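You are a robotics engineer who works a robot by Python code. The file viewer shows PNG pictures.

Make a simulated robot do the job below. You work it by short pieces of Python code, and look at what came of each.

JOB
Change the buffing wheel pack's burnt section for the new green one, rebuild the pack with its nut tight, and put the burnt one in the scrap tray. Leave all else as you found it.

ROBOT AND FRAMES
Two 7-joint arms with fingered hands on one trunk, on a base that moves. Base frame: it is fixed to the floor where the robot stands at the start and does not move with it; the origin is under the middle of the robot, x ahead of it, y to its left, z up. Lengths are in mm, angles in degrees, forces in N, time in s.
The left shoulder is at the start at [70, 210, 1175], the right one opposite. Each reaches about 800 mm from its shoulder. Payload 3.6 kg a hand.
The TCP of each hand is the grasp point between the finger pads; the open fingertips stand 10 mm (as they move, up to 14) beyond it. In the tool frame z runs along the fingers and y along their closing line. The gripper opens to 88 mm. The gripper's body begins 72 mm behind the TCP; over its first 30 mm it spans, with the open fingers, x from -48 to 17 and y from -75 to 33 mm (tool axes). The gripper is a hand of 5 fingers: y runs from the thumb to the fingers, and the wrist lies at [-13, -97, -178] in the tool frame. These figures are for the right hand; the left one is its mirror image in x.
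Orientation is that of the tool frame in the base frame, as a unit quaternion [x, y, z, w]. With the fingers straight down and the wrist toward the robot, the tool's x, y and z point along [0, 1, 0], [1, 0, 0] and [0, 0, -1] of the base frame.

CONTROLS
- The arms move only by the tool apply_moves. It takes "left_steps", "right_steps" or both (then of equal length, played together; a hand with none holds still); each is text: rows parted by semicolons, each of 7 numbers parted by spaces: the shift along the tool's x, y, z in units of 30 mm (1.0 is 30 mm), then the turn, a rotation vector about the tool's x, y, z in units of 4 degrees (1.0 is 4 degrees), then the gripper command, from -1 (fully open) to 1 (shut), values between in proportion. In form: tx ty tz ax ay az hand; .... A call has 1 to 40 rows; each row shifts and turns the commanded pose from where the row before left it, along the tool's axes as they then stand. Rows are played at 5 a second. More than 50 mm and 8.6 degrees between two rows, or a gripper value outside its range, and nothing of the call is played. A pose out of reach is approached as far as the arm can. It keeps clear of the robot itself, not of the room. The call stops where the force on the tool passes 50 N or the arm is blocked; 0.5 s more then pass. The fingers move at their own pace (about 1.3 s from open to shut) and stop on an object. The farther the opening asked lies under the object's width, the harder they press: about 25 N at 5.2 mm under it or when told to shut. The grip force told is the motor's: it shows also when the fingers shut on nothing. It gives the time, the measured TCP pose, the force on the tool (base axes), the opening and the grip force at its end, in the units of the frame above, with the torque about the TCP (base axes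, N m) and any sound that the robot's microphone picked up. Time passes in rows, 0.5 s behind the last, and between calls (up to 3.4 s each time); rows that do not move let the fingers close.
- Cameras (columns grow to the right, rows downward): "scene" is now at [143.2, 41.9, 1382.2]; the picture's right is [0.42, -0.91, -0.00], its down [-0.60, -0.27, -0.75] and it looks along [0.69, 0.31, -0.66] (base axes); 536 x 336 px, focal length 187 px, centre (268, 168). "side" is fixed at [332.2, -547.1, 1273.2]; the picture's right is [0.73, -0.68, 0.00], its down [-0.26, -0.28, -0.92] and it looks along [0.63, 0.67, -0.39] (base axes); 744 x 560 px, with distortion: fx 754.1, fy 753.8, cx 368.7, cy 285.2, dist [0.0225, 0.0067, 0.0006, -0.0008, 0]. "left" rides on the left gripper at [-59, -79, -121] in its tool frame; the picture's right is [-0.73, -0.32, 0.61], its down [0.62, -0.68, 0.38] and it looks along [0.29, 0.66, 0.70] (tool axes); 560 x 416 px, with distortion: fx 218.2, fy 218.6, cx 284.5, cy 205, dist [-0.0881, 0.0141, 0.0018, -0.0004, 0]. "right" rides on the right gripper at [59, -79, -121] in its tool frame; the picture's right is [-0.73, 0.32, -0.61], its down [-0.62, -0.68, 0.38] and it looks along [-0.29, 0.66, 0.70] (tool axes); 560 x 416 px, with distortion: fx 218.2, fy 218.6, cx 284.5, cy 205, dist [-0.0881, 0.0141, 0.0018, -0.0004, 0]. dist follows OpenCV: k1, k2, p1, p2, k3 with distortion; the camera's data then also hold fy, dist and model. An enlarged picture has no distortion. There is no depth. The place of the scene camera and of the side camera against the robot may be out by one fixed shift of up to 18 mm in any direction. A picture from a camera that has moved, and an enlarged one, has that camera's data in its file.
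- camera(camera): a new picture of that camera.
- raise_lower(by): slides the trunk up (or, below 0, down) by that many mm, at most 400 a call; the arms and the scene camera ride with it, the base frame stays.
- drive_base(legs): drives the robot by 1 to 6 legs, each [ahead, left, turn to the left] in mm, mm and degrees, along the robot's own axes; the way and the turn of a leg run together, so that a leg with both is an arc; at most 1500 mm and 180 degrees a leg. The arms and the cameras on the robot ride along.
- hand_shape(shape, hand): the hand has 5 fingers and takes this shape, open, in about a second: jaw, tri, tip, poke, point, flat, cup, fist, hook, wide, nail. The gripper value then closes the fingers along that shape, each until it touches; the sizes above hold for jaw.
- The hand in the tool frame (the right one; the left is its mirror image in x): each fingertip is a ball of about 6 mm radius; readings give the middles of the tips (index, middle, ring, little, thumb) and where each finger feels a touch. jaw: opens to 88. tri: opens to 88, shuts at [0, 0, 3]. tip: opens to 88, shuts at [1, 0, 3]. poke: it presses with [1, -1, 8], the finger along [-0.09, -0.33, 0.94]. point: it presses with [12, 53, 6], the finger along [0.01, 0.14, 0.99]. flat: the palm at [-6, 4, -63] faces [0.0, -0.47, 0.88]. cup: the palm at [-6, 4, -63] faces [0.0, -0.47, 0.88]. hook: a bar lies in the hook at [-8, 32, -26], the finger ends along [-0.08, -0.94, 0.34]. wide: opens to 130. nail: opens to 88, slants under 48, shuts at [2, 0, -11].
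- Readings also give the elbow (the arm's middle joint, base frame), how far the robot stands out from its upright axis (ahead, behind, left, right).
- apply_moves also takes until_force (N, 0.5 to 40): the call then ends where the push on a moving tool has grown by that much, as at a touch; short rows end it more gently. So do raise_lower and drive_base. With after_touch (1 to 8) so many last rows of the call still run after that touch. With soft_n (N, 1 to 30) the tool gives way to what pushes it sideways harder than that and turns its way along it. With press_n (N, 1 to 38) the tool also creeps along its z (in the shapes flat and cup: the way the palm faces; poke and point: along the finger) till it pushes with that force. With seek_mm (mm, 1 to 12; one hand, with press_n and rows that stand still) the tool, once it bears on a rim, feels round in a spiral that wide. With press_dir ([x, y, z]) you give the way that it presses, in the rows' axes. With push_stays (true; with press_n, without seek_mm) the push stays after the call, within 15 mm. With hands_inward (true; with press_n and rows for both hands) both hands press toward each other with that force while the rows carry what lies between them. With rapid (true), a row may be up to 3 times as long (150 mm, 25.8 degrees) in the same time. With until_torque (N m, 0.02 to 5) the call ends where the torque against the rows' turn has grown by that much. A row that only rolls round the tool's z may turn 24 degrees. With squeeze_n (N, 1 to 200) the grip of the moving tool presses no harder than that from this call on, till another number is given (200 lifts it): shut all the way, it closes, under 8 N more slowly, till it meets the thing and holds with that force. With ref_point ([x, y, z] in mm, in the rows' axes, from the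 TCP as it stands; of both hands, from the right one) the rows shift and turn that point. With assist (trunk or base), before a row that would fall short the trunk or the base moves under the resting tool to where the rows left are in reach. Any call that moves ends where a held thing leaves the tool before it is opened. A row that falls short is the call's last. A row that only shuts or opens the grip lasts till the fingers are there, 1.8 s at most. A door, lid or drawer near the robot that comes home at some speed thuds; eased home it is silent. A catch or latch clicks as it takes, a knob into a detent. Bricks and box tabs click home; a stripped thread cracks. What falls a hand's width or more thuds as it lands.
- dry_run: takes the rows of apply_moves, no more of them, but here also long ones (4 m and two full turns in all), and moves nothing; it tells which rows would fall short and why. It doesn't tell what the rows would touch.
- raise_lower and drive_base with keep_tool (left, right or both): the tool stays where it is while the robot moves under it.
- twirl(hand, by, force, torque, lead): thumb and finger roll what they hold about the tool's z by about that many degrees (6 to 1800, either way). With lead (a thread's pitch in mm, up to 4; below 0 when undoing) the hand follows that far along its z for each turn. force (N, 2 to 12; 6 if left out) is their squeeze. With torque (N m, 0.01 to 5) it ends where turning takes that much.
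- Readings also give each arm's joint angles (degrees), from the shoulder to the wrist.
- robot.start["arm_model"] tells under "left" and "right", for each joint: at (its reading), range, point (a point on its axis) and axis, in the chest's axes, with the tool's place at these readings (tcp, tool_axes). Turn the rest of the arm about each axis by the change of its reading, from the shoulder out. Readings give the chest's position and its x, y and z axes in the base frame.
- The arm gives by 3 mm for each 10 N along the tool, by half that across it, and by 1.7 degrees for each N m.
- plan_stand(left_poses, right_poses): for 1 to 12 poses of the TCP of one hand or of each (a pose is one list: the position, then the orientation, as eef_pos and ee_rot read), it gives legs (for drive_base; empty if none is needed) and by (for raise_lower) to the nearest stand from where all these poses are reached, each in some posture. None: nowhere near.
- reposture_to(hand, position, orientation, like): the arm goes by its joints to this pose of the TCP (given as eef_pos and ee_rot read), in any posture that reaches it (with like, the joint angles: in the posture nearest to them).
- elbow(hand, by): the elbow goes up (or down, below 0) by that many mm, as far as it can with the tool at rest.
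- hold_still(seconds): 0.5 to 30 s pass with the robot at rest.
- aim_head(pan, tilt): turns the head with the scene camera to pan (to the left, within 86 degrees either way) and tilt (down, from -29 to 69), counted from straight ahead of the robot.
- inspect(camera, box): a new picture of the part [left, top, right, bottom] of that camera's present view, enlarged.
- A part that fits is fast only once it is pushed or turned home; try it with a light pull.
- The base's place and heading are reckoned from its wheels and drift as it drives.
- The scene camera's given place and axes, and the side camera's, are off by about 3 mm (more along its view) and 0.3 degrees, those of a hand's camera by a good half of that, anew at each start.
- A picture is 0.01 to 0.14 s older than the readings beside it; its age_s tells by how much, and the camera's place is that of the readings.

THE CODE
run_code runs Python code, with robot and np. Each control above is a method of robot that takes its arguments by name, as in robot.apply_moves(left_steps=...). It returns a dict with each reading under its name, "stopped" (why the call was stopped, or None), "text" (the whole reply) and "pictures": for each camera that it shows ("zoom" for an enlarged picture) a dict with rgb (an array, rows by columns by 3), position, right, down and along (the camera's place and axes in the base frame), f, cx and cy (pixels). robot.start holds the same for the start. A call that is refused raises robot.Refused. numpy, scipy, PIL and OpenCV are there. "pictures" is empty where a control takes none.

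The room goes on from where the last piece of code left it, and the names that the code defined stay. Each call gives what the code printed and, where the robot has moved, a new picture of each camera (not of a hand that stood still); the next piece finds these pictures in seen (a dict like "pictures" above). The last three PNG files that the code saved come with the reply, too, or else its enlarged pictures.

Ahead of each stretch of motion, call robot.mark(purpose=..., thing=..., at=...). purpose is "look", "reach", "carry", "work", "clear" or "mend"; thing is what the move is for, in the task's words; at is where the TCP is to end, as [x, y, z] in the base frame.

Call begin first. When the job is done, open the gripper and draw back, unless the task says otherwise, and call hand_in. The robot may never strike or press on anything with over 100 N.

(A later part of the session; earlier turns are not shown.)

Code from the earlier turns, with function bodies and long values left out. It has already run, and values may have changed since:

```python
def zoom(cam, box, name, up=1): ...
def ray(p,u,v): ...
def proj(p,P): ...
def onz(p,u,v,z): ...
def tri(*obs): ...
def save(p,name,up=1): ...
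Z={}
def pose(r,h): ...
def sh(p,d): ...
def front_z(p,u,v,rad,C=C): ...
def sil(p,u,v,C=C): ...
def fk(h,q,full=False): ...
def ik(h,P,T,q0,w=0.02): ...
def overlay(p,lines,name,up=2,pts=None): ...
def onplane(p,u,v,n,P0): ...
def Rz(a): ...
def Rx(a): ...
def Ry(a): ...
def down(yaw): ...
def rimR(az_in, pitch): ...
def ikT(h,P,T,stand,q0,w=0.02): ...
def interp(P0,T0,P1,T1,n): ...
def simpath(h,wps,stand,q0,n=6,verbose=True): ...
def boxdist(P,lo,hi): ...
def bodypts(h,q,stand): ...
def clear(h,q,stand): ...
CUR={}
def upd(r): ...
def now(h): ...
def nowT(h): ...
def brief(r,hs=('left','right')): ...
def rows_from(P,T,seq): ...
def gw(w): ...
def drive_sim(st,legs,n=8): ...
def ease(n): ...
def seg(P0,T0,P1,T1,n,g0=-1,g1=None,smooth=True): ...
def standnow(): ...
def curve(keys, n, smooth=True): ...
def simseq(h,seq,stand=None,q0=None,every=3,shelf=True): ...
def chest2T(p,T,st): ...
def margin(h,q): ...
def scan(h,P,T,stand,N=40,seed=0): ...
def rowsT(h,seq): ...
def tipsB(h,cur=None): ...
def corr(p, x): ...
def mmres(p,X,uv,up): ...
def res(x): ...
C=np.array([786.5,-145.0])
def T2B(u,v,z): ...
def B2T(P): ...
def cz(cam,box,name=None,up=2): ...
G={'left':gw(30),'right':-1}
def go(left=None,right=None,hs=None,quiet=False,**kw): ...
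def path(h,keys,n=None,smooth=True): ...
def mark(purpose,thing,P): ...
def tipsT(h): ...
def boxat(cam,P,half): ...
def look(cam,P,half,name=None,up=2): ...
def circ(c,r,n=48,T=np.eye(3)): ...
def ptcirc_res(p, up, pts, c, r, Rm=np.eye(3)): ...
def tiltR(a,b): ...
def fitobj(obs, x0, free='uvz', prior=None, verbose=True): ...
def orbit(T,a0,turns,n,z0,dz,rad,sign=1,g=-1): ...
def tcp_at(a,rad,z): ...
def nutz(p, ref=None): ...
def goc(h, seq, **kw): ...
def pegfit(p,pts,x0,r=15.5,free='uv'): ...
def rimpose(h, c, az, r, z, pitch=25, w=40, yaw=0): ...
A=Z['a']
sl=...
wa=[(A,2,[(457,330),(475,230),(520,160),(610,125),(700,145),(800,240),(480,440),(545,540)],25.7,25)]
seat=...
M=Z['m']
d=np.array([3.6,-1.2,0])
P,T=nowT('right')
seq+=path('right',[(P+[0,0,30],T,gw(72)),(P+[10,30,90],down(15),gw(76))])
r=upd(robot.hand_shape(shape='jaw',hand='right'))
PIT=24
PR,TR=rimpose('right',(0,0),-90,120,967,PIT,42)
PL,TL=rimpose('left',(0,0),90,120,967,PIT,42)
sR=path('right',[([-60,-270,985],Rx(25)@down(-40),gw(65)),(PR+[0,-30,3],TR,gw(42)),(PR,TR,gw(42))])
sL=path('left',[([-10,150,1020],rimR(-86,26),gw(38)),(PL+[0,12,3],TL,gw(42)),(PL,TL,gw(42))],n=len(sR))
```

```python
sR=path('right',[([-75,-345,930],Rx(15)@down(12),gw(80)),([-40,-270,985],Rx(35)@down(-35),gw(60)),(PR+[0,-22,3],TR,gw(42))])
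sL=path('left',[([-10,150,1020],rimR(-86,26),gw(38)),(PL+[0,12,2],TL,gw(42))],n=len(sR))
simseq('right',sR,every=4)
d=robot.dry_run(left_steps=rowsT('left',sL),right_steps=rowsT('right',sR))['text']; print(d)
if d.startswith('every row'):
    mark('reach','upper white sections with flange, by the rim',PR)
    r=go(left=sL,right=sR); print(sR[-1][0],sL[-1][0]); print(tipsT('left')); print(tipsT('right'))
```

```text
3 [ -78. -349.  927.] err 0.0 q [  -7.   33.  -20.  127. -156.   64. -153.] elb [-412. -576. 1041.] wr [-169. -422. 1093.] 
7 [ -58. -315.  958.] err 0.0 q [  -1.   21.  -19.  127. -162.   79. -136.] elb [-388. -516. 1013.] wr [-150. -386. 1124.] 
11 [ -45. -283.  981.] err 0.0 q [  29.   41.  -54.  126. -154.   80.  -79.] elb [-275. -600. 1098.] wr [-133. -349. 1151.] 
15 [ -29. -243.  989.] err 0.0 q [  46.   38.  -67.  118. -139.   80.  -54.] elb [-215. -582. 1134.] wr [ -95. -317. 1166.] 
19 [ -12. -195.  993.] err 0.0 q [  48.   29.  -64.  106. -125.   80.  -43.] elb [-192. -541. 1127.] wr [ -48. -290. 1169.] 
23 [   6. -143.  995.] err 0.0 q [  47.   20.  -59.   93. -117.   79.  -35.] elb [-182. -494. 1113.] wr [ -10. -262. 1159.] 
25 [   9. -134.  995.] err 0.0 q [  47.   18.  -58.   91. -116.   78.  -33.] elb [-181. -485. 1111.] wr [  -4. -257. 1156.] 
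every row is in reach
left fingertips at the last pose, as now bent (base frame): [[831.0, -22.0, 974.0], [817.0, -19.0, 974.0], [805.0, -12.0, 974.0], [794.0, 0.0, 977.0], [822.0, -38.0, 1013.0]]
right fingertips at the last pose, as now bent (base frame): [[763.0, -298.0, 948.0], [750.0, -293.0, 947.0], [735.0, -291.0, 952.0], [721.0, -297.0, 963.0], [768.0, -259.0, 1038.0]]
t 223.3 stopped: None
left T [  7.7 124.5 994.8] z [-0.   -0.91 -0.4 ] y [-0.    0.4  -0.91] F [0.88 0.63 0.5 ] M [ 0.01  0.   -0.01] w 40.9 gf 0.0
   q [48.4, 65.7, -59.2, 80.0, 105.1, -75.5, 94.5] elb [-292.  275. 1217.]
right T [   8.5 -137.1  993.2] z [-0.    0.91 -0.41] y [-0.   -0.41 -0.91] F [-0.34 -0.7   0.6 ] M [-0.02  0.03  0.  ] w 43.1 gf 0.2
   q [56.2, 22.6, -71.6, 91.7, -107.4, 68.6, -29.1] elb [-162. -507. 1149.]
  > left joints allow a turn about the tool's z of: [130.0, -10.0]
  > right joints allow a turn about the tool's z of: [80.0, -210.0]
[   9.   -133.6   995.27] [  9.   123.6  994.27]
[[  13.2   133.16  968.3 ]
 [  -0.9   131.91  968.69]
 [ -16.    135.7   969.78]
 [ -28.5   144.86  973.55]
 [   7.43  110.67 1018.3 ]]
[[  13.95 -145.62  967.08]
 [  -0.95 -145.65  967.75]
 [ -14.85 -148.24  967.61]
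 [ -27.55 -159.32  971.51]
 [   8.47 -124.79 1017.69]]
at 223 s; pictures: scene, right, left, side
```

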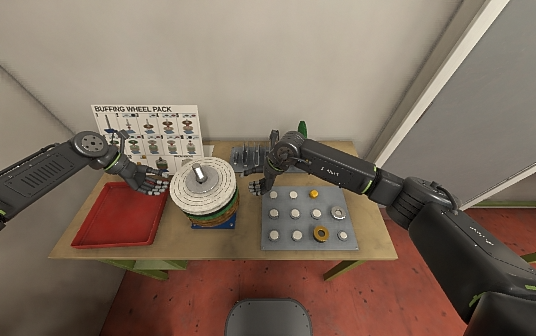

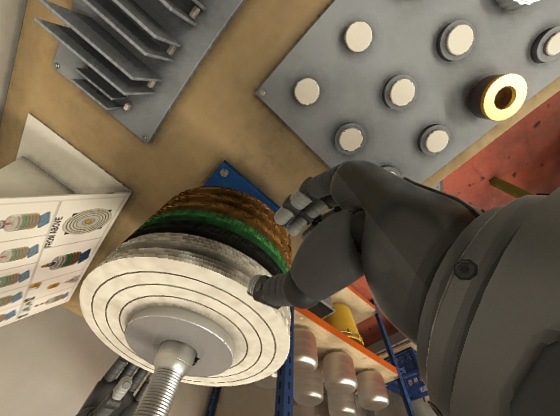

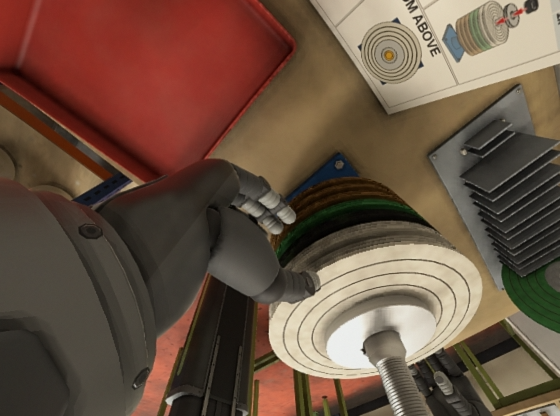

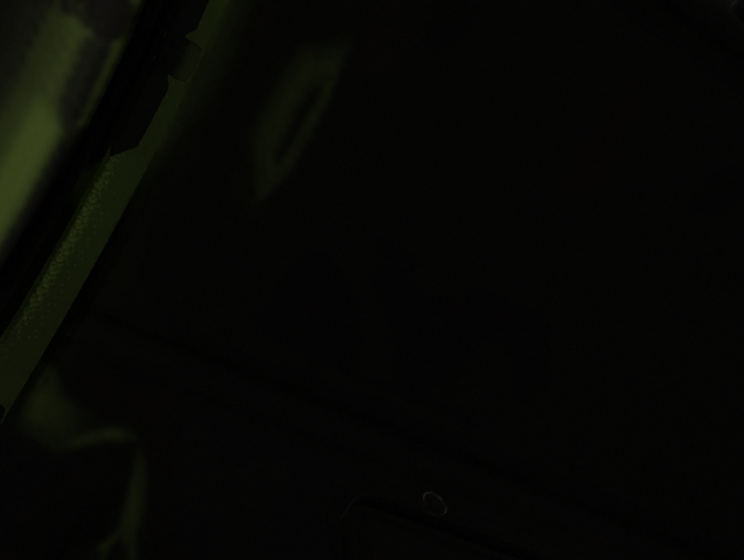

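```python
Z['a']=cz('right',[170,185,320,296]); Z['b']=cz('left',[250,180,400,291])
def arc(z,a0,a1,r=100,c=(0,0)): return [T2B(c[0]+r*np.cos(a),c[1]+r*np.sin(a),z) for a in np.radians(np.linspace(a0,a1,20))]
overlay(Z['a'],[arc(z,-75,-55) for z in (1002,991.5,982,971.7,962,951.7)],'a.png',2,pts=tipsB('right'))
overlay(Z['b'],[arc(z,55,75) for z in (1002,991.5,982,971.7,962,951.7)],'b.png',2,pts=tipsB('left'))
```

```text
at 223 s; pictures: a.png, b.png
```

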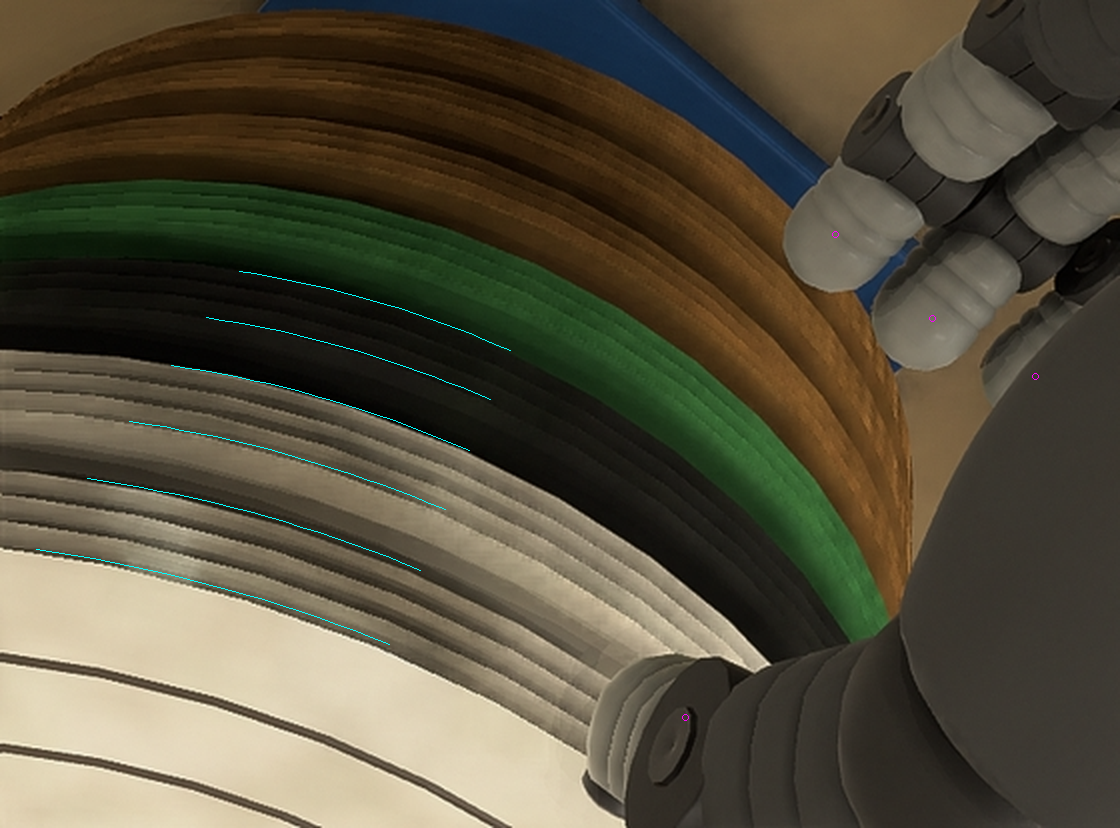

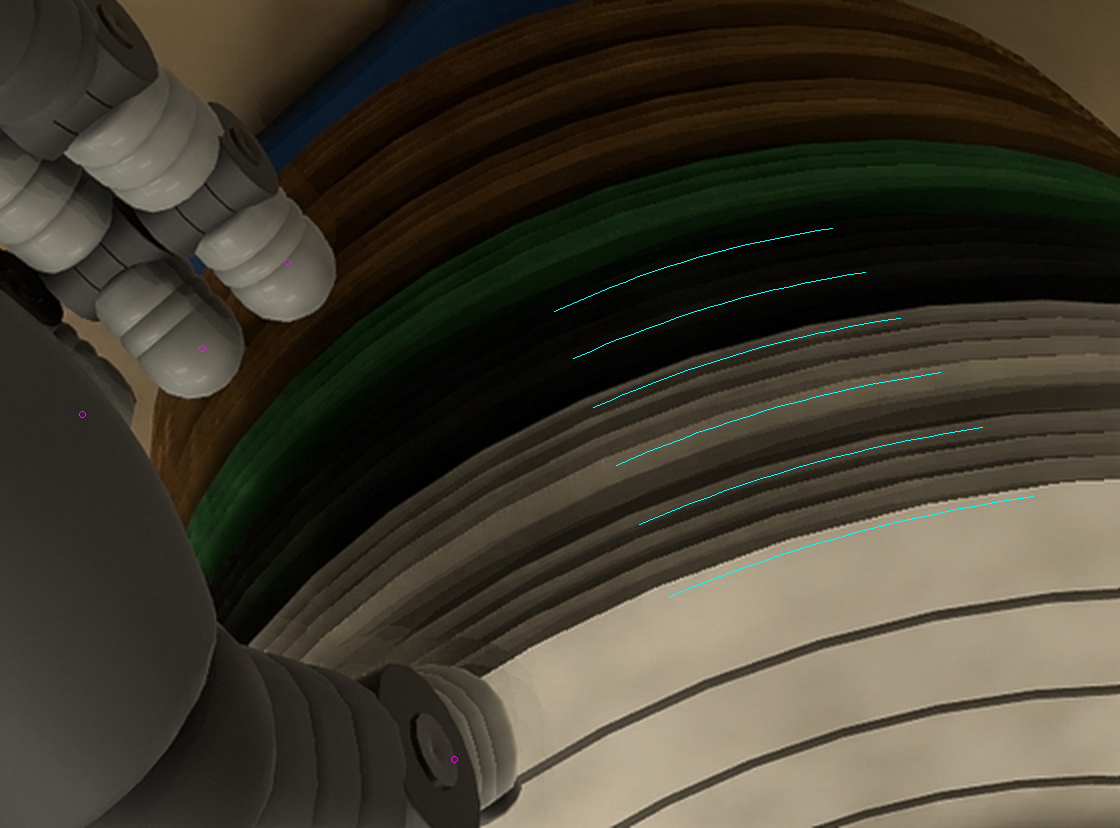

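```python
def shift(h,d,n,g=None,smooth=False,R_=None):
    P,T=nowT(h); g=G[h] if g is None else g
    return seg(P,T,P+np.array(d,float),T if R_ is None else R_@T,n,G[h],g,smooth)
def chain(h,*parts):
    P,T=nowT(h); out=[]; g=G[h]
    for d,n in parts:
        out+=seg(P,T,P+np.array(d,float),T,n,g,g,False); P=P+np.array(d,float)
    return out
tl,tr_=tipsT('left'),tipsT('right')
dL=np.array([0,110,966.2])-np.r_[0,tl[1,1],tl[:3,2].mean()]; dR=np.array([0,-110,967.0])-np.r_[0,tr_[1,1],tr_[:3,2].mean()]
r=go(left=shift('left',dL,4,smooth=True),right=shift('right',dR,4,smooth=True))
print(tipsT('left')); print(tipsT('right'))
```

```text
t 224.6 stopped: None
left T [  8.5 101.6 990.5] z [ 0.   -0.91 -0.41] y [-0.01  0.41 -0.91] F [ 0.02 -0.51 -0.2 ] M [ 0.01  0.01 -0.02] w 40.9 gf 0.1
   q [49.7, 65.1, -62.0, 83.2, 104.5, -73.0, 98.1] elb [-287.  274. 1215.]
right T [   6.7 -100.2  992.1] z [-0.    0.91 -0.41] y [-0.   -0.41 -0.91] F [-0.29  0.75  0.2 ] M [ 0.03  0.02 -0.01] w 43.1 gf 0.0
   q [57.1, 16.8, -72.8, 87.7, -109.1, 68.4, -27.0] elb [-152. -481. 1149.]
  > left joints allow a turn about the tool's z of: [130.0, -20.0]
  > right joints allow a turn about the tool's z of: [80.0, -70.0]
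[[  13.98  110.28  964.03]
 [  -0.11  108.98  964.41]
 [ -15.22  112.73  965.5 ]
 [ -27.75  121.85  969.3 ]
 [   8.27   87.63 1013.96]]
[[  12.18 -108.67  965.98]
 [  -2.72 -108.7   966.65]
 [ -16.62 -111.3   966.51]
 [ -29.31 -122.37  970.41]
 [   6.7   -87.85 1016.59]]
at 225 s; pictures: scene, right, left, side
```

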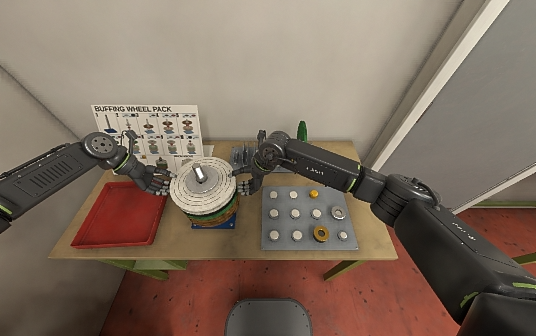

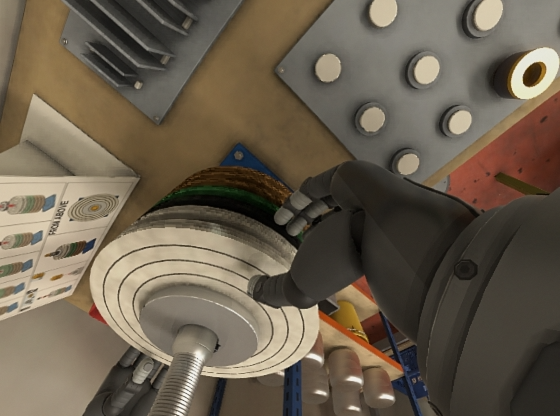

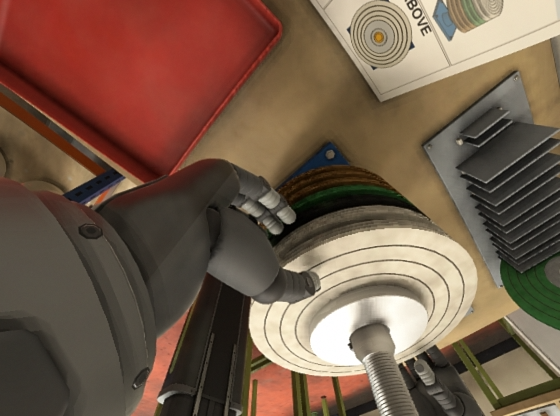

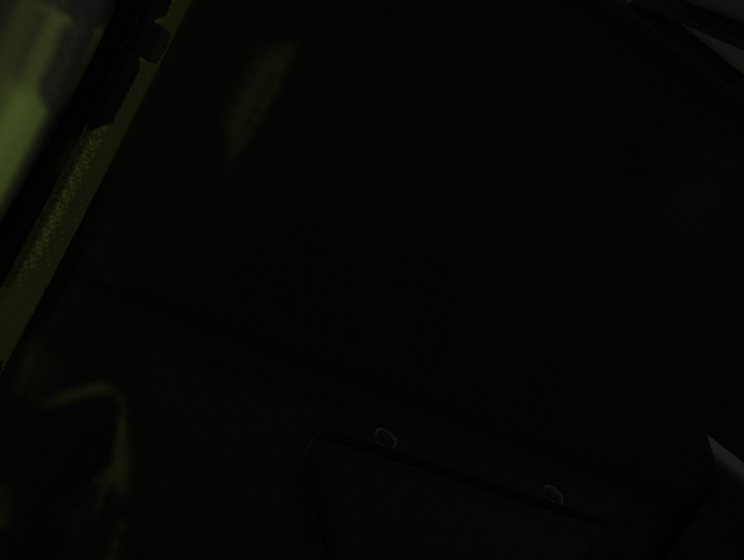

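```python
mark('reach','fingers into the gap under the white sections',[8,-84,993])
r=go(left=chain('left',([0,-4,1.8],2),([0,-13,1.0],6)),right=chain('right',([1,4,0.7],2),([0,13,1.0],6)),until_force=12)
def touches(h):
    out=[]
    P,T=nowT(h)
    for t in CUR.get(h+'_touch',[]) or []:
        out.append(None if t is None or isinstance(t,str) else np.round(P+T@np.array(t),1))
    return out
print(tipsT('left')); print(tipsT('right')); print(r.get('left_touch'),r.get('right_touch'))
Z['a']=cz('right',[170,170,320,281],'a.png'); Z['b']=cz('left',[250,170,400,281],'b.png')
```

```text
t 227.2 stopped: stopped in row 8 (left hand): the force on the tool changed by as much as was asked; the commanded pose now lies on the row's line, as far along as the tool got
left T [ 10.1  90.  996.1] z [-0.   -0.91 -0.41] y [-0.01  0.41 -0.91] F [0.01 3.3  2.2 ] M [ 0.09  0.03 -0.03] w 41.3 gf 0.1
   q [50.3, 64.7, -62.0, 85.4, 103.1, -73.1, 101.1] elb [-286.  273. 1217.]
right T [ 12.4 -92.2 994.7] z [ 0.01  0.9  -0.43] y [ 0.   -0.43 -0.9 ] F [ 1.05 -4.69  0.6 ] M [-0.02  0.03  0.11] w 42.5 gf 0.1
   q [58.2, 14.8, -73.3, 85.9, -109.8, 69.2, -26.0] elb [-149. -466. 1155.]
  > left joints allow a turn about the tool's z of: [140.0, -20.0]
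  > right joints allow a turn about the tool's z of: [70.0, -70.0]
  > stopped in row 8 (left hand): the force on the tool changed by as much as was asked; the commanded pose now lies on the row's line, as far along as the tool got
[[  15.52   98.95  969.69]
 [   0.42   98.74  970.15]
 [ -12.18  100.78  970.74]
 [ -26.18  110.52  975.18]
 [   9.92   75.88 1019.44]]
[[  17.53 -101.19  968.42]
 [   3.03 -101.2   969.38]
 [ -10.88 -103.74  969.23]
 [ -23.64 -114.68  973.29]
 [  12.3   -79.37 1018.93]]
None None
at 228 s; pictures: scene, right, left, side, a.png, b.png
```

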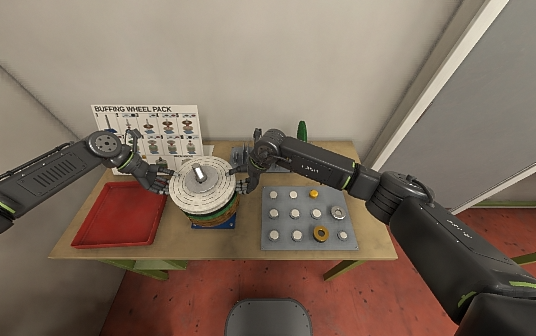

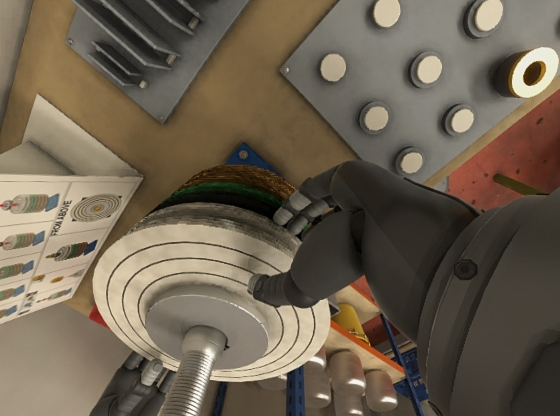

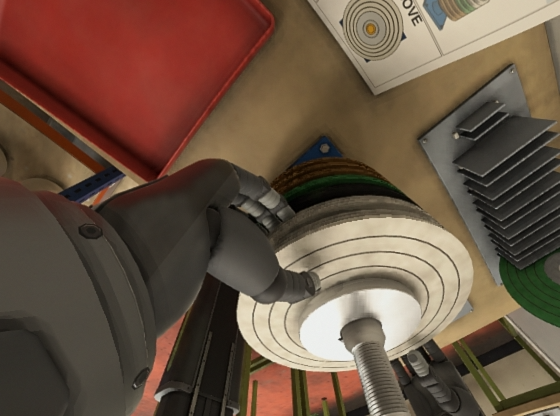

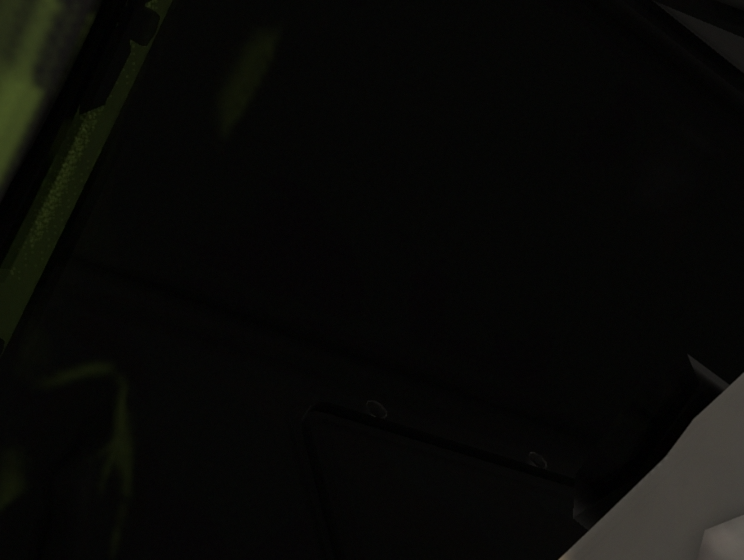

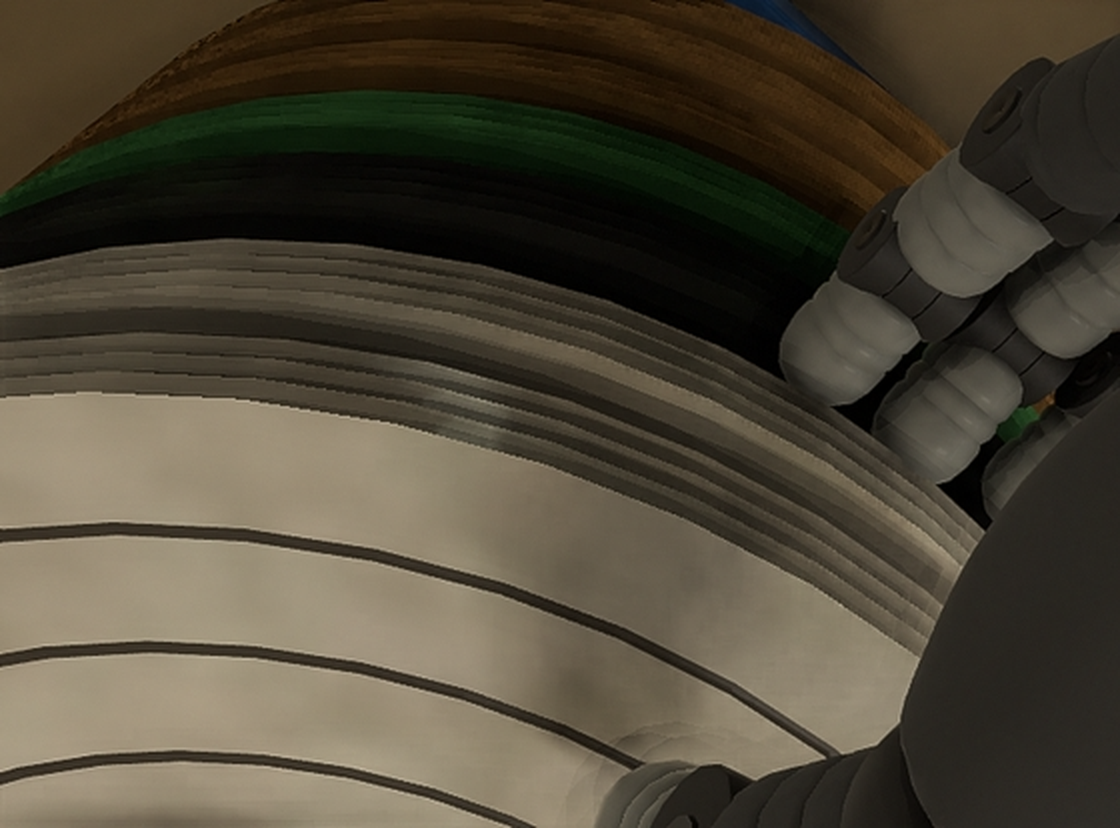

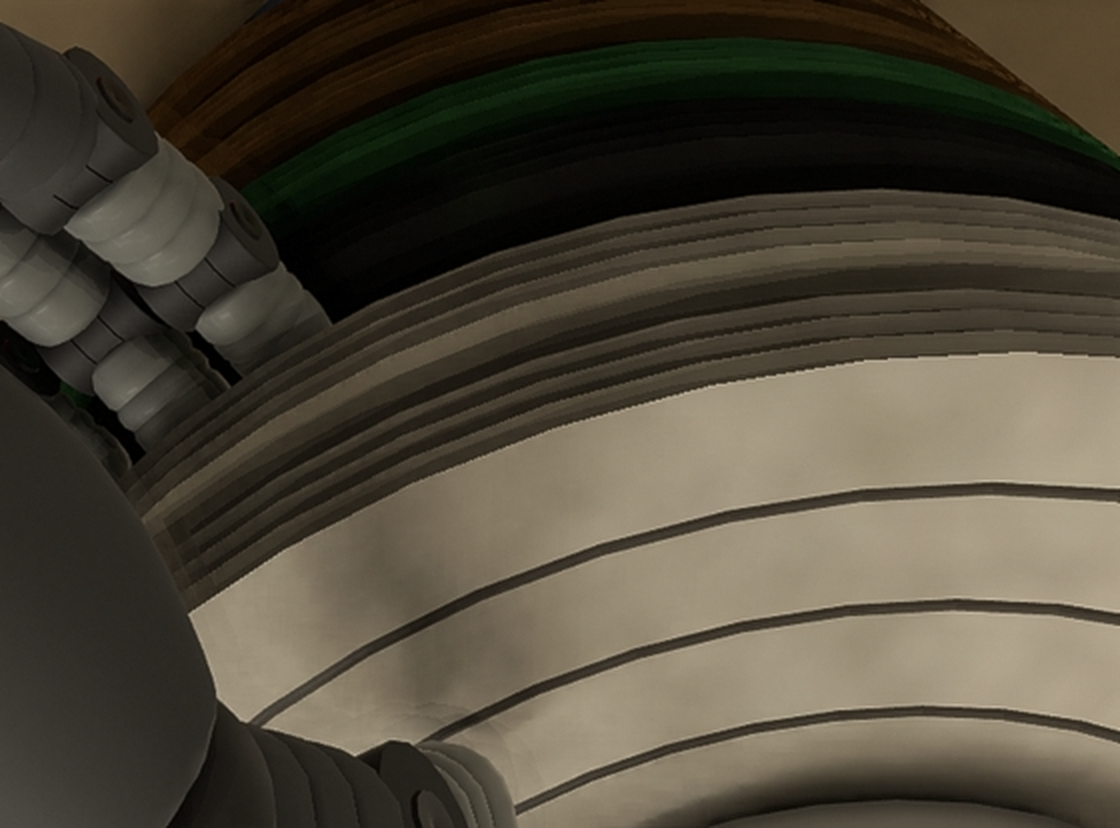

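```python
A,B=Z['a'],Z['b']
print('right side: W2 bottom',[round(front_z(A,u/2,v/2,100,C),1) for u,v in [(230,238),(500,272),(700,344),(780,385)]],'W1 top',[round(front_z(A,u/2,v/2,100,C),1) for u,v in [(100,393),(400,424),(700,525),(900,642)]],'burnt bottom',[round(front_z(A,u/2,v/2,100,C),1) for u,v in [(300,152),(600,190),(800,270)]])
print('left side: W2 bottom',[round(front_z(B,u/2,v/2,100,C),1) for u,v in [(880,188),(620,218),(400,292),(260,365)]],'W1 top',[round(front_z(B,u/2,v/2,100,C),1) for u,v in [(1020,352),(720,384),(420,480),(220,592)]],'burnt bottom',[round(front_z(B,u/2,v/2,100,C),1) for u,v in [(780,97),(500,138),(300,232)]])
Z['c']=look('scene',[0,0,985],45,'c.png')
print(r['text'])
```

```text
right side: W2 bottom [np.float64(974.9), np.float64(976.2), np.float64(977.5), np.float64(977.9)] W1 top [np.float64(1005.1), np.float64(1005.4), np.float64(1006.0), np.float64(1006.6)] burnt bottom [np.float64(952.1), np.float64(952.1), np.float64(951.4)]
left side: W2 bottom [np.float64(975.1), np.float64(975.5), np.float64(975.6), np.float64(975.0)] W1 top [np.float64(1007.1), np.float64(1007.0), np.float64(1006.8), np.float64(1006.8)] burnt bottom [np.float64(950.5), np.float64(950.1), np.float64(951.9)]
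time_s: 227.2
left_eef_pos: [817.8, -60.0, 996.1]
left_ee_rot: [0.098, 0.835, -0.537, -0.067]
left_wrist_force: [0.8, 3.2, 2.2]
left_torque: [0.09, 0.01, -0.03]
left_grip_width: 41.3
left_grip_force: 0.1
left_shape: jaw
left_fingertips: [[-5.6, 27.7, 2.8], [9.5, 27.3, 2.8], [22.1, 27.7, 0.7], [36.1, 27.8, -10.0], [0.4, -27.1, 3.2]]
left_joint angles: [50.3, 64.7, -62.0, 85.4, 103.1, -73.1, 101.1]
left_elbow: [574.3, 188.3, 1216.6]
right_eef_pos: [776.5, -237.5, 994.7]
right_ee_rot: [0.839, -0.102, 0.067, -0.53]
right_wrist_force: [-0.1, -4.8, 0.6]
right_torque: [-0.01, 0.03, 0.11]
right_grip_width: 42.5
right_grip_force: 0.1
right_shape: jaw
right_fingertips: [[5.1, 27.6, 3.2], [-9.4, 26.7, 2.7], [-23.3, 27.9, 0.4], [-36.0, 28.9, -11.3], [0.0, -27.4, 1.2]]
right_joint angles: [58.2, 14.8, -73.3, 85.9, -109.8, 69.2, -26.0]
right_elbow: [530.7, -562.4, 1155.3]
left joints allow a turn about the tool's z of: [140.0, -20.0]
right joints allow a turn about the tool's z of: [70.0, -70.0]
trunk travel left (down, up): [-841.0, 99.0]
robot x, y, heading: [270.3, -228.8, -13.6]
stands out: [571.0, 267.0, 545.0, 330.0]
chest position: [272.4, -230.0, 1304.8]
chest axes: [[0.972, -0.2348, -0.0026], [0.2348, 0.972, -0.0007], [0.0027, 0.0001, 1.0]]
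head pan, tilt: [-0.1, 51.9]
stopped in row 8 (left hand): the force on the tool changed by as much as was asked; the commanded pose now lies on the row's line, as far along as the tool got
at 232 s; pictures: c.png
```

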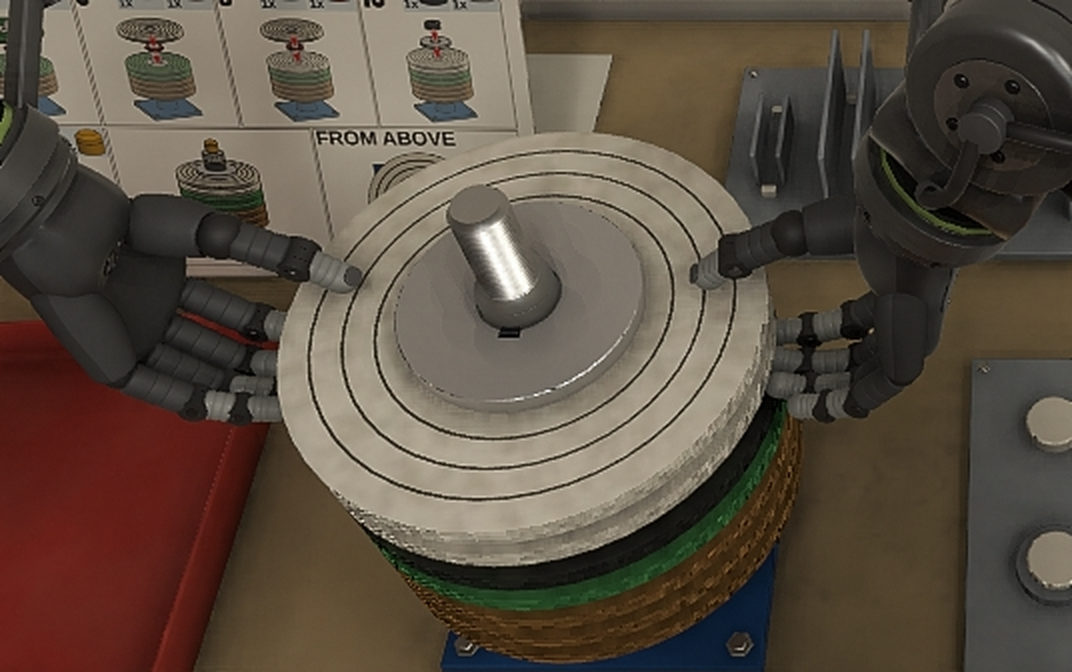

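```python
r=go(left=chain('left',([-0.5,-11,1.0],6)),right=chain('right',([-2,13,2.0],6)),until_force=16)
print(tipsT('left')); print(tipsT('right'))
Z['a']=cz('right',[170,170,320,281],'a.png'); Z['b']=cz('left',[250,170,400,281],'b.png')
```

```text
t 236.7 stopped: stopped in row 6 (right hand): the force on the tool changed by as much as was asked; the commanded pose now lies on the row's line, as far along as the tool got
left T [  9.3  86.3 996.4] z [-0.   -0.91 -0.42] y [ 0.    0.42 -0.91] F [-0.85  5.56  4.3 ] M [ 0.26  0.02 -0.08] w 41.7 gf 0.0
   q [50.1, 64.6, -61.9, 85.8, 102.7, -72.8, 101.3] elb [-287.  270. 1215.]
right T [  9.2 -85.5 994.6] z [-0.    0.91 -0.42] y [-0.01 -0.42 -0.91] F [-0.29 -5.94  4.3 ] M [-0.27  0.04  0.07] w 42.0 gf 0.0
   q [58.2, 13.8, -73.3, 84.9, -108.9, 69.4, -26.2] elb [-146. -465. 1150.]
  > left joints allow a turn about the tool's z of: [140.0, -20.0]
  > right joints allow a turn about the tool's z of: [70.0, -70.0]
  > stopped in row 6 (right hand): the force on the tool changed by as much as was asked; the commanded pose now lies on the row's line, as far along as the tool got
[[  14.93   95.27  970.05]
 [  -0.17   95.17  970.41]
 [ -13.47   96.48  971.53]
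 [ -26.72  107.13  975.28]
 [   8.81   72.11 1019.71]]
[[  13.88  -94.07  968.2 ]
 [  -1.11  -94.26  968.89]
 [ -14.41  -96.96  969.41]
 [ -27.06 -107.98  973.6 ]
 [   9.41  -72.78 1018.9 ]]
at 238 s; pictures: scene, right, side, a.png, b.png
```

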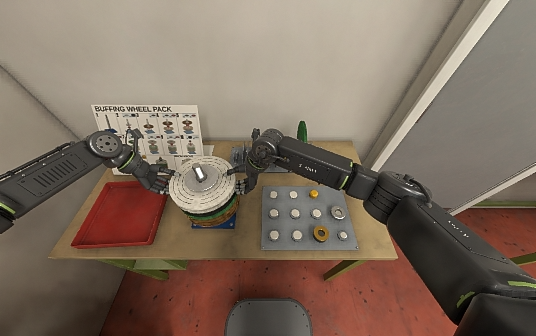

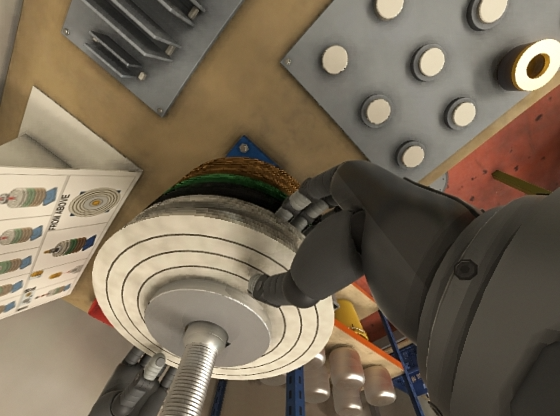

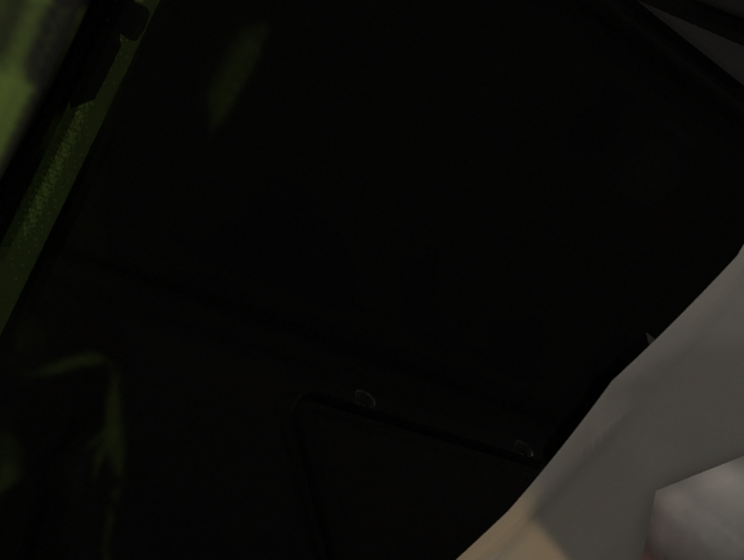

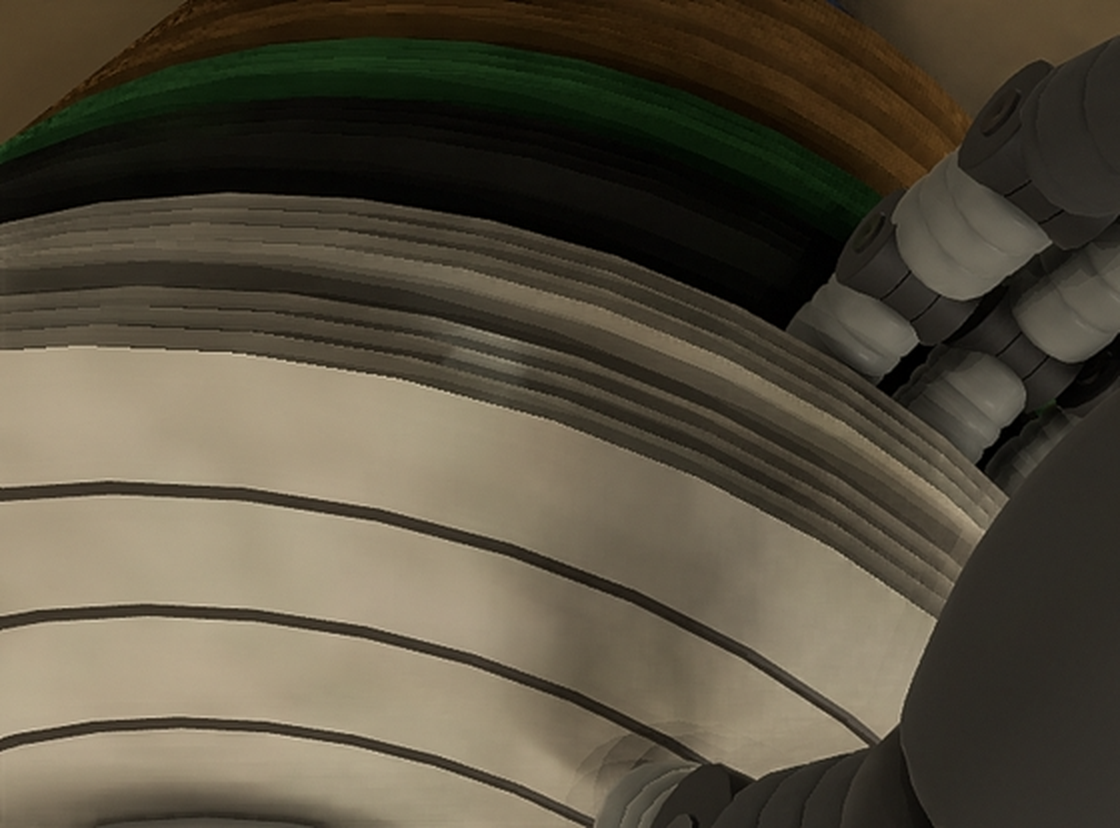

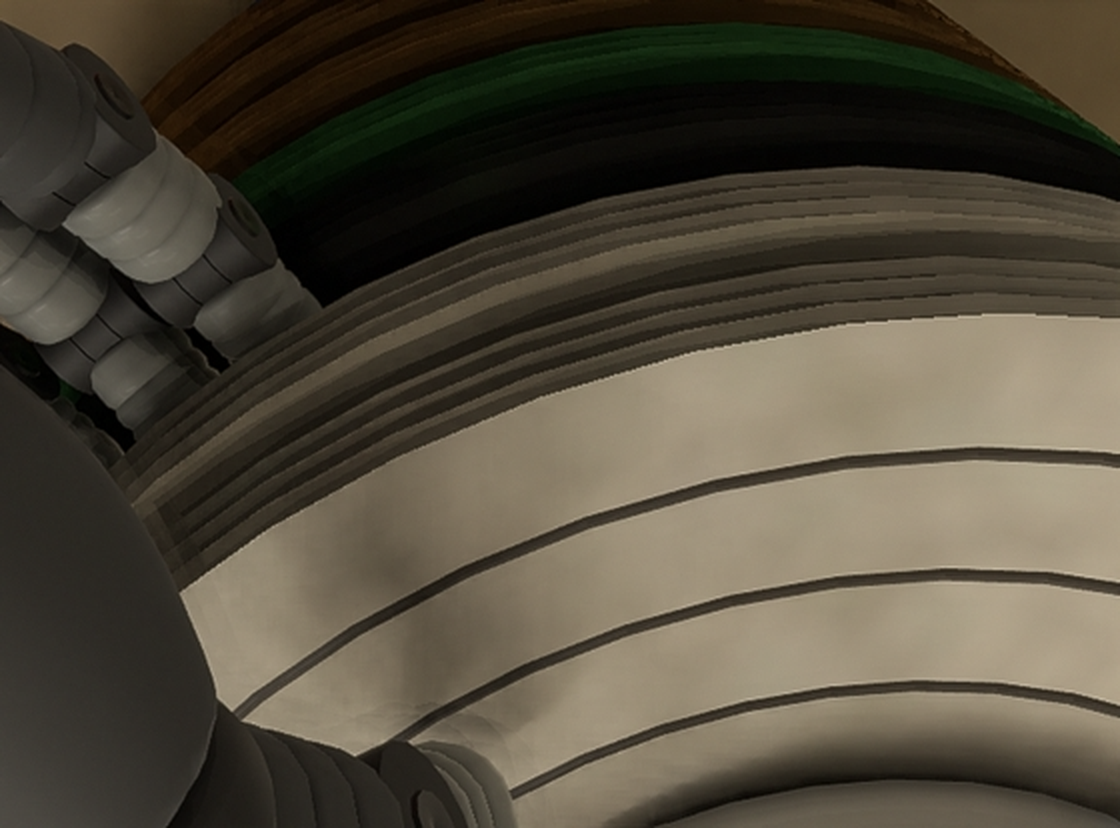

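```python
mark('carry','upper white sections with spacer and flange off the spindle',[8,-80,1120])
r=go(left=chain('left',([0,0,7],3),([0,-7.5,3],4)),right=chain('right',([0,0,8],3),([0,6.5,3],4)),until_force=18)
print(tipsT('left')); print(tipsT('right'))
Z['a']=cz('right',[120,170,320,400],'a.png'); Z['b']=cz('left',[250,170,450,400],'b.png')
```

```text
t 239.7 stopped: None
left T [   8.7   77.7 1003.2] z [-0.   -0.91 -0.41] y [ 0.    0.41 -0.91] F [ 0.73  1.62 -3.8 ] M [-0.01 -0.03 -0.03] w 41.3 gf 0.1
   q [50.4, 64.9, -61.5, 88.0, 102.8, -72.8, 103.3] elb [-289.  268. 1219.]
right T [   9.3  -78.  1005.3] z [-0.    0.91 -0.41] y [-0.   -0.41 -0.91] F [ 0.21 -2.11 -2.5 ] M [-0.01 -0.02  0.  ] w 42.2 gf 0.1
   q [58.8, 13.3, -72.9, 85.8, -109.1, 69.3, -25.2] elb [-146. -460. 1154.]
  > left_touch: [[-5.9, 26.4, -10.2], [9.1, 22.2, 0.7], [22.6, 23.1, -2.0], [33.5, 26.6, -8.8], -]
  > right_touch: [[4.6, 22.0, -0.2], [-9.1, 21.8, 1.2], [-23.2, 22.8, -2.4], [-34.1, 26.0, -9.1], -]
  > left joints allow a turn about the tool's z of: [140.0, -30.0]
  > right joints allow a turn about the tool's z of: [80.0, -70.0]
[[  14.39   86.4   976.76]
 [  -0.72   86.26  977.09]
 [ -15.02   89.15  978.99]
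 [ -27.     98.16  980.88]
 [   8.24   63.8  1026.67]]
[[  14.23  -86.16  978.8 ]
 [  -0.27  -86.25  979.41]
 [ -13.67  -89.58  980.6 ]
 [ -26.75 -100.2   983.63]
 [   9.33  -65.75 1029.82]]
at 240 s; pictures: scene, right, left, side, a.png, b.png
```

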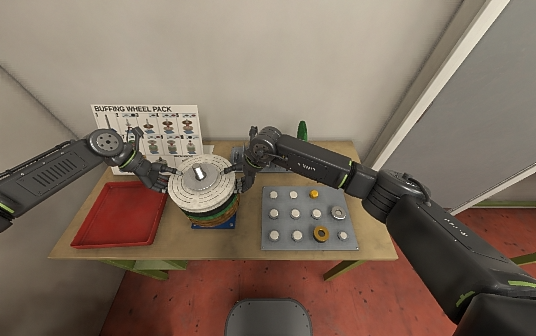

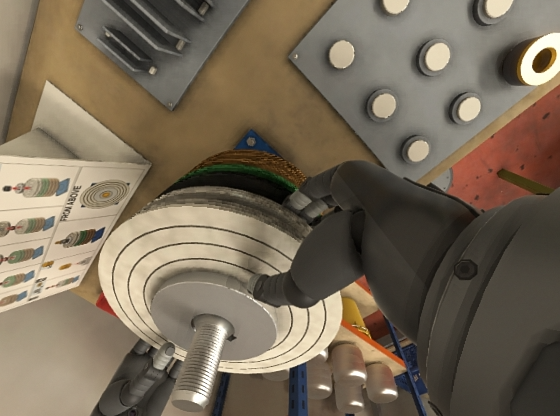

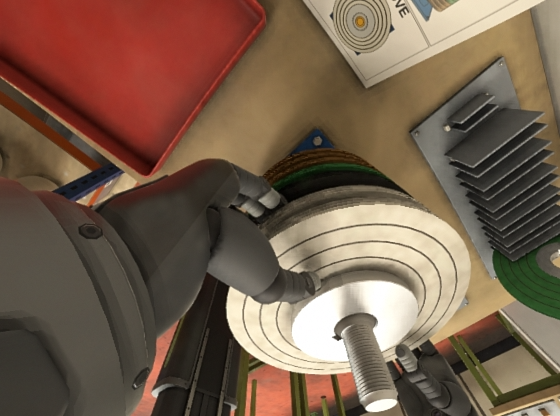

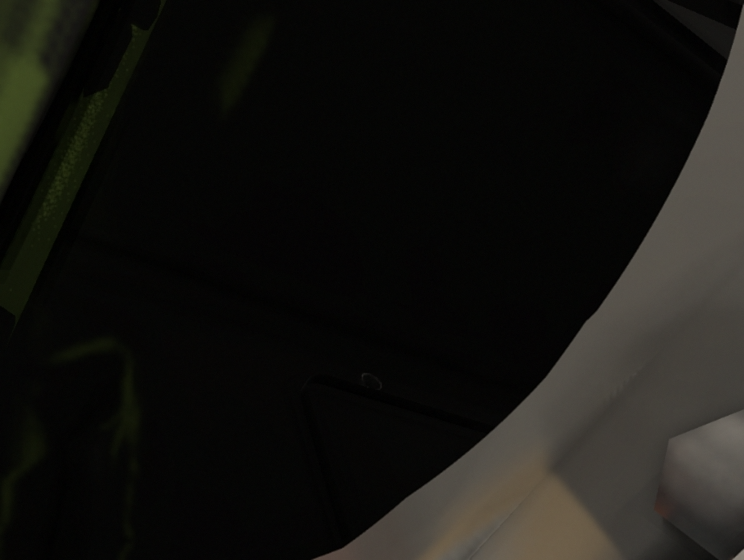

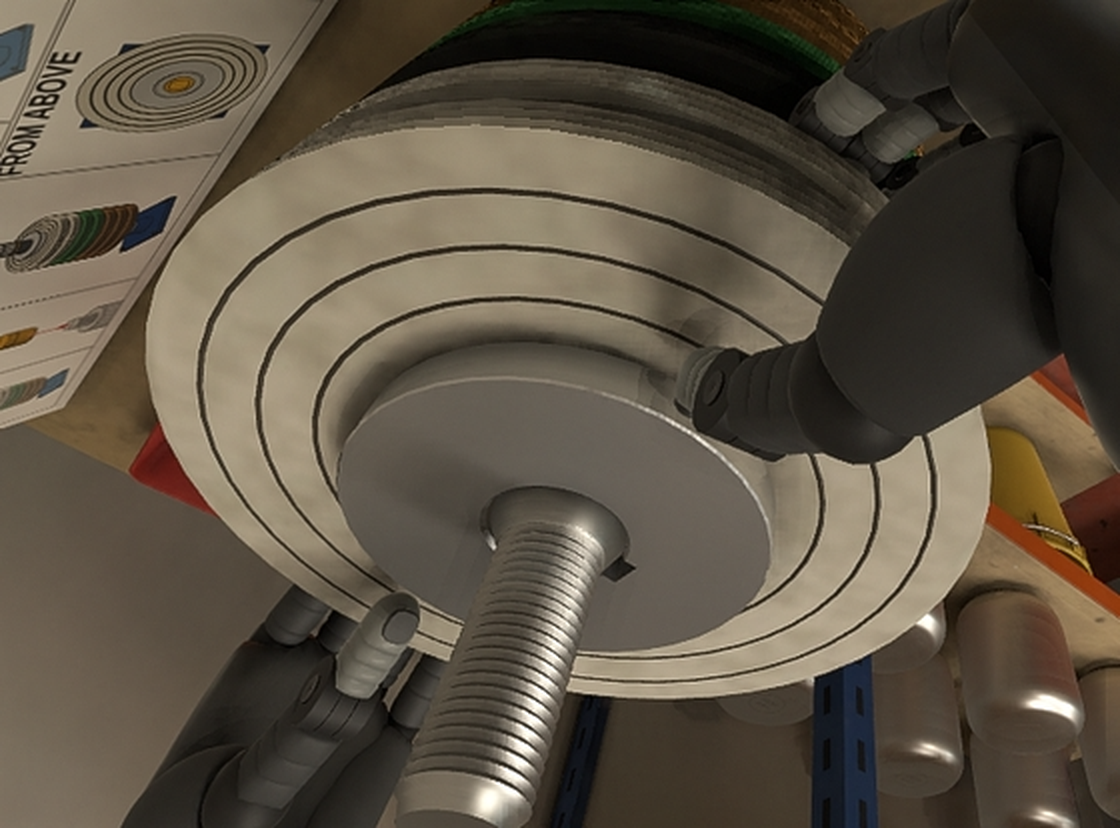

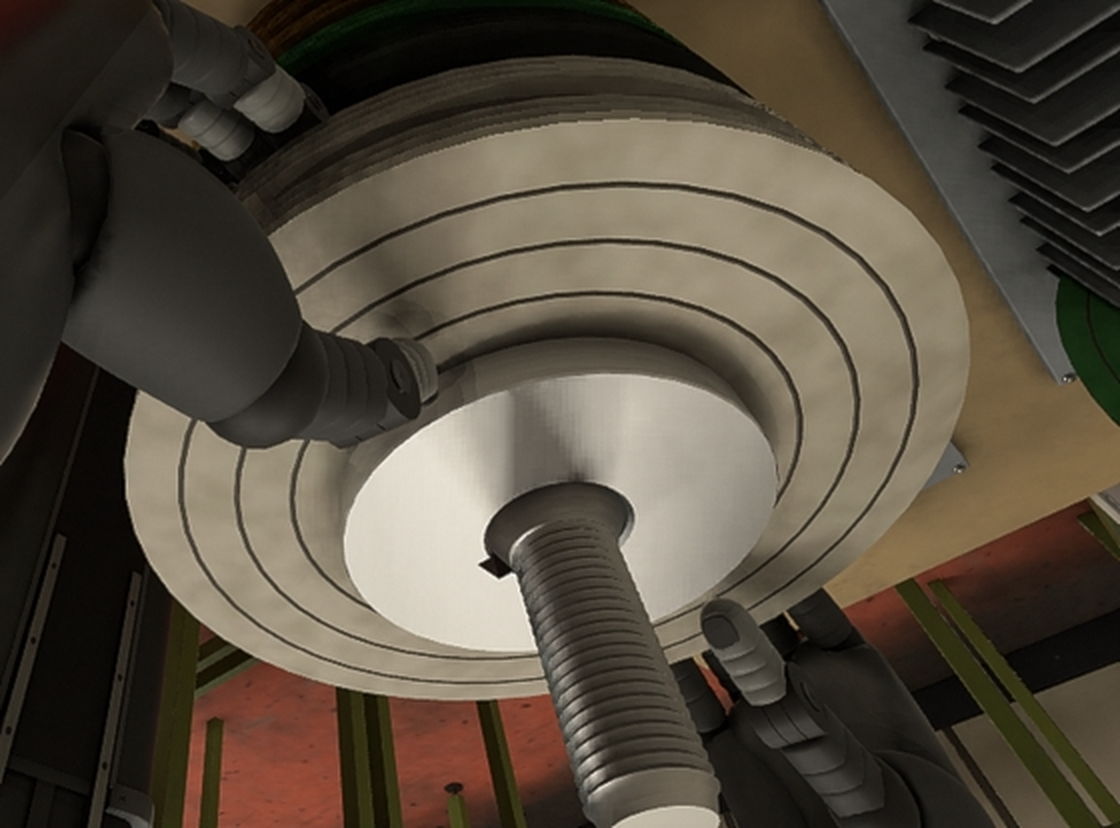

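```python
r=go(left=chain('left',([0,0,118],20)),right=chain('right',([0,0,117],20)),until_force=10)
print(tipsT('left')); print(tipsT('right'))
Z['a']=cz('right',[90,170,345,390],'a.png'); Z['b']=cz('left',[220,170,475,390],'b.png'); Z['c']=look('scene',[0,0,1110],50,'c.png')
```

```text
t 245.2 stopped: None
left T [   8.    77.2 1122.8] z [-0.   -0.91 -0.4 ] y [ 0.    0.4  -0.91] F [-0.12  0.07 -2.3 ] M [-0.04 -0.01 -0.01] w 41.7 gf 0.0
   q [81.1, 71.0, -82.8, 94.0, 114.2, -78.2, 109.4] elb [-288.  285. 1295.]
right T [   9.2  -77.6 1122.3] z [ 0.    0.91 -0.41] y [-0.   -0.41 -0.91] F [-0.63  0.05 -2.3 ] M [ 0.03 -0.01  0.04] w 42.4 gf 0.2
   q [79.1, 16.1, -80.3, 91.6, -92.2, 68.9, -17.0] elb [-109. -474. 1254.]
  > left_touch: [[-5.6, 26.8, -9.4], -, -, [35.2, 25.2, -9.2], -]
  > right_touch: [[5.1, 22.8, 0.1], -, -, [-34.1, 25.1, -8.6], -]
  > left joints allow a turn about the tool's z of: [70.0, -30.0]
  > right joints allow a turn about the tool's z of: [360.0, -80.0]
[[  13.68   85.87 1096.35]
 [  -1.42   85.73 1096.68]
 [ -15.42   87.77 1097.53]
 [ -27.71   97.64 1100.44]
 [   7.53   63.35 1146.29]]
[[  14.12  -85.79 1095.8 ]
 [  -1.07  -85.68 1097.  ]
 [ -13.88  -89.53 1096.45]
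 [ -26.89  -98.25 1099.95]
 [   9.25  -65.36 1146.82]]
at 245 s; pictures: scene, right, left, side, a.png, b.png, c.png
```

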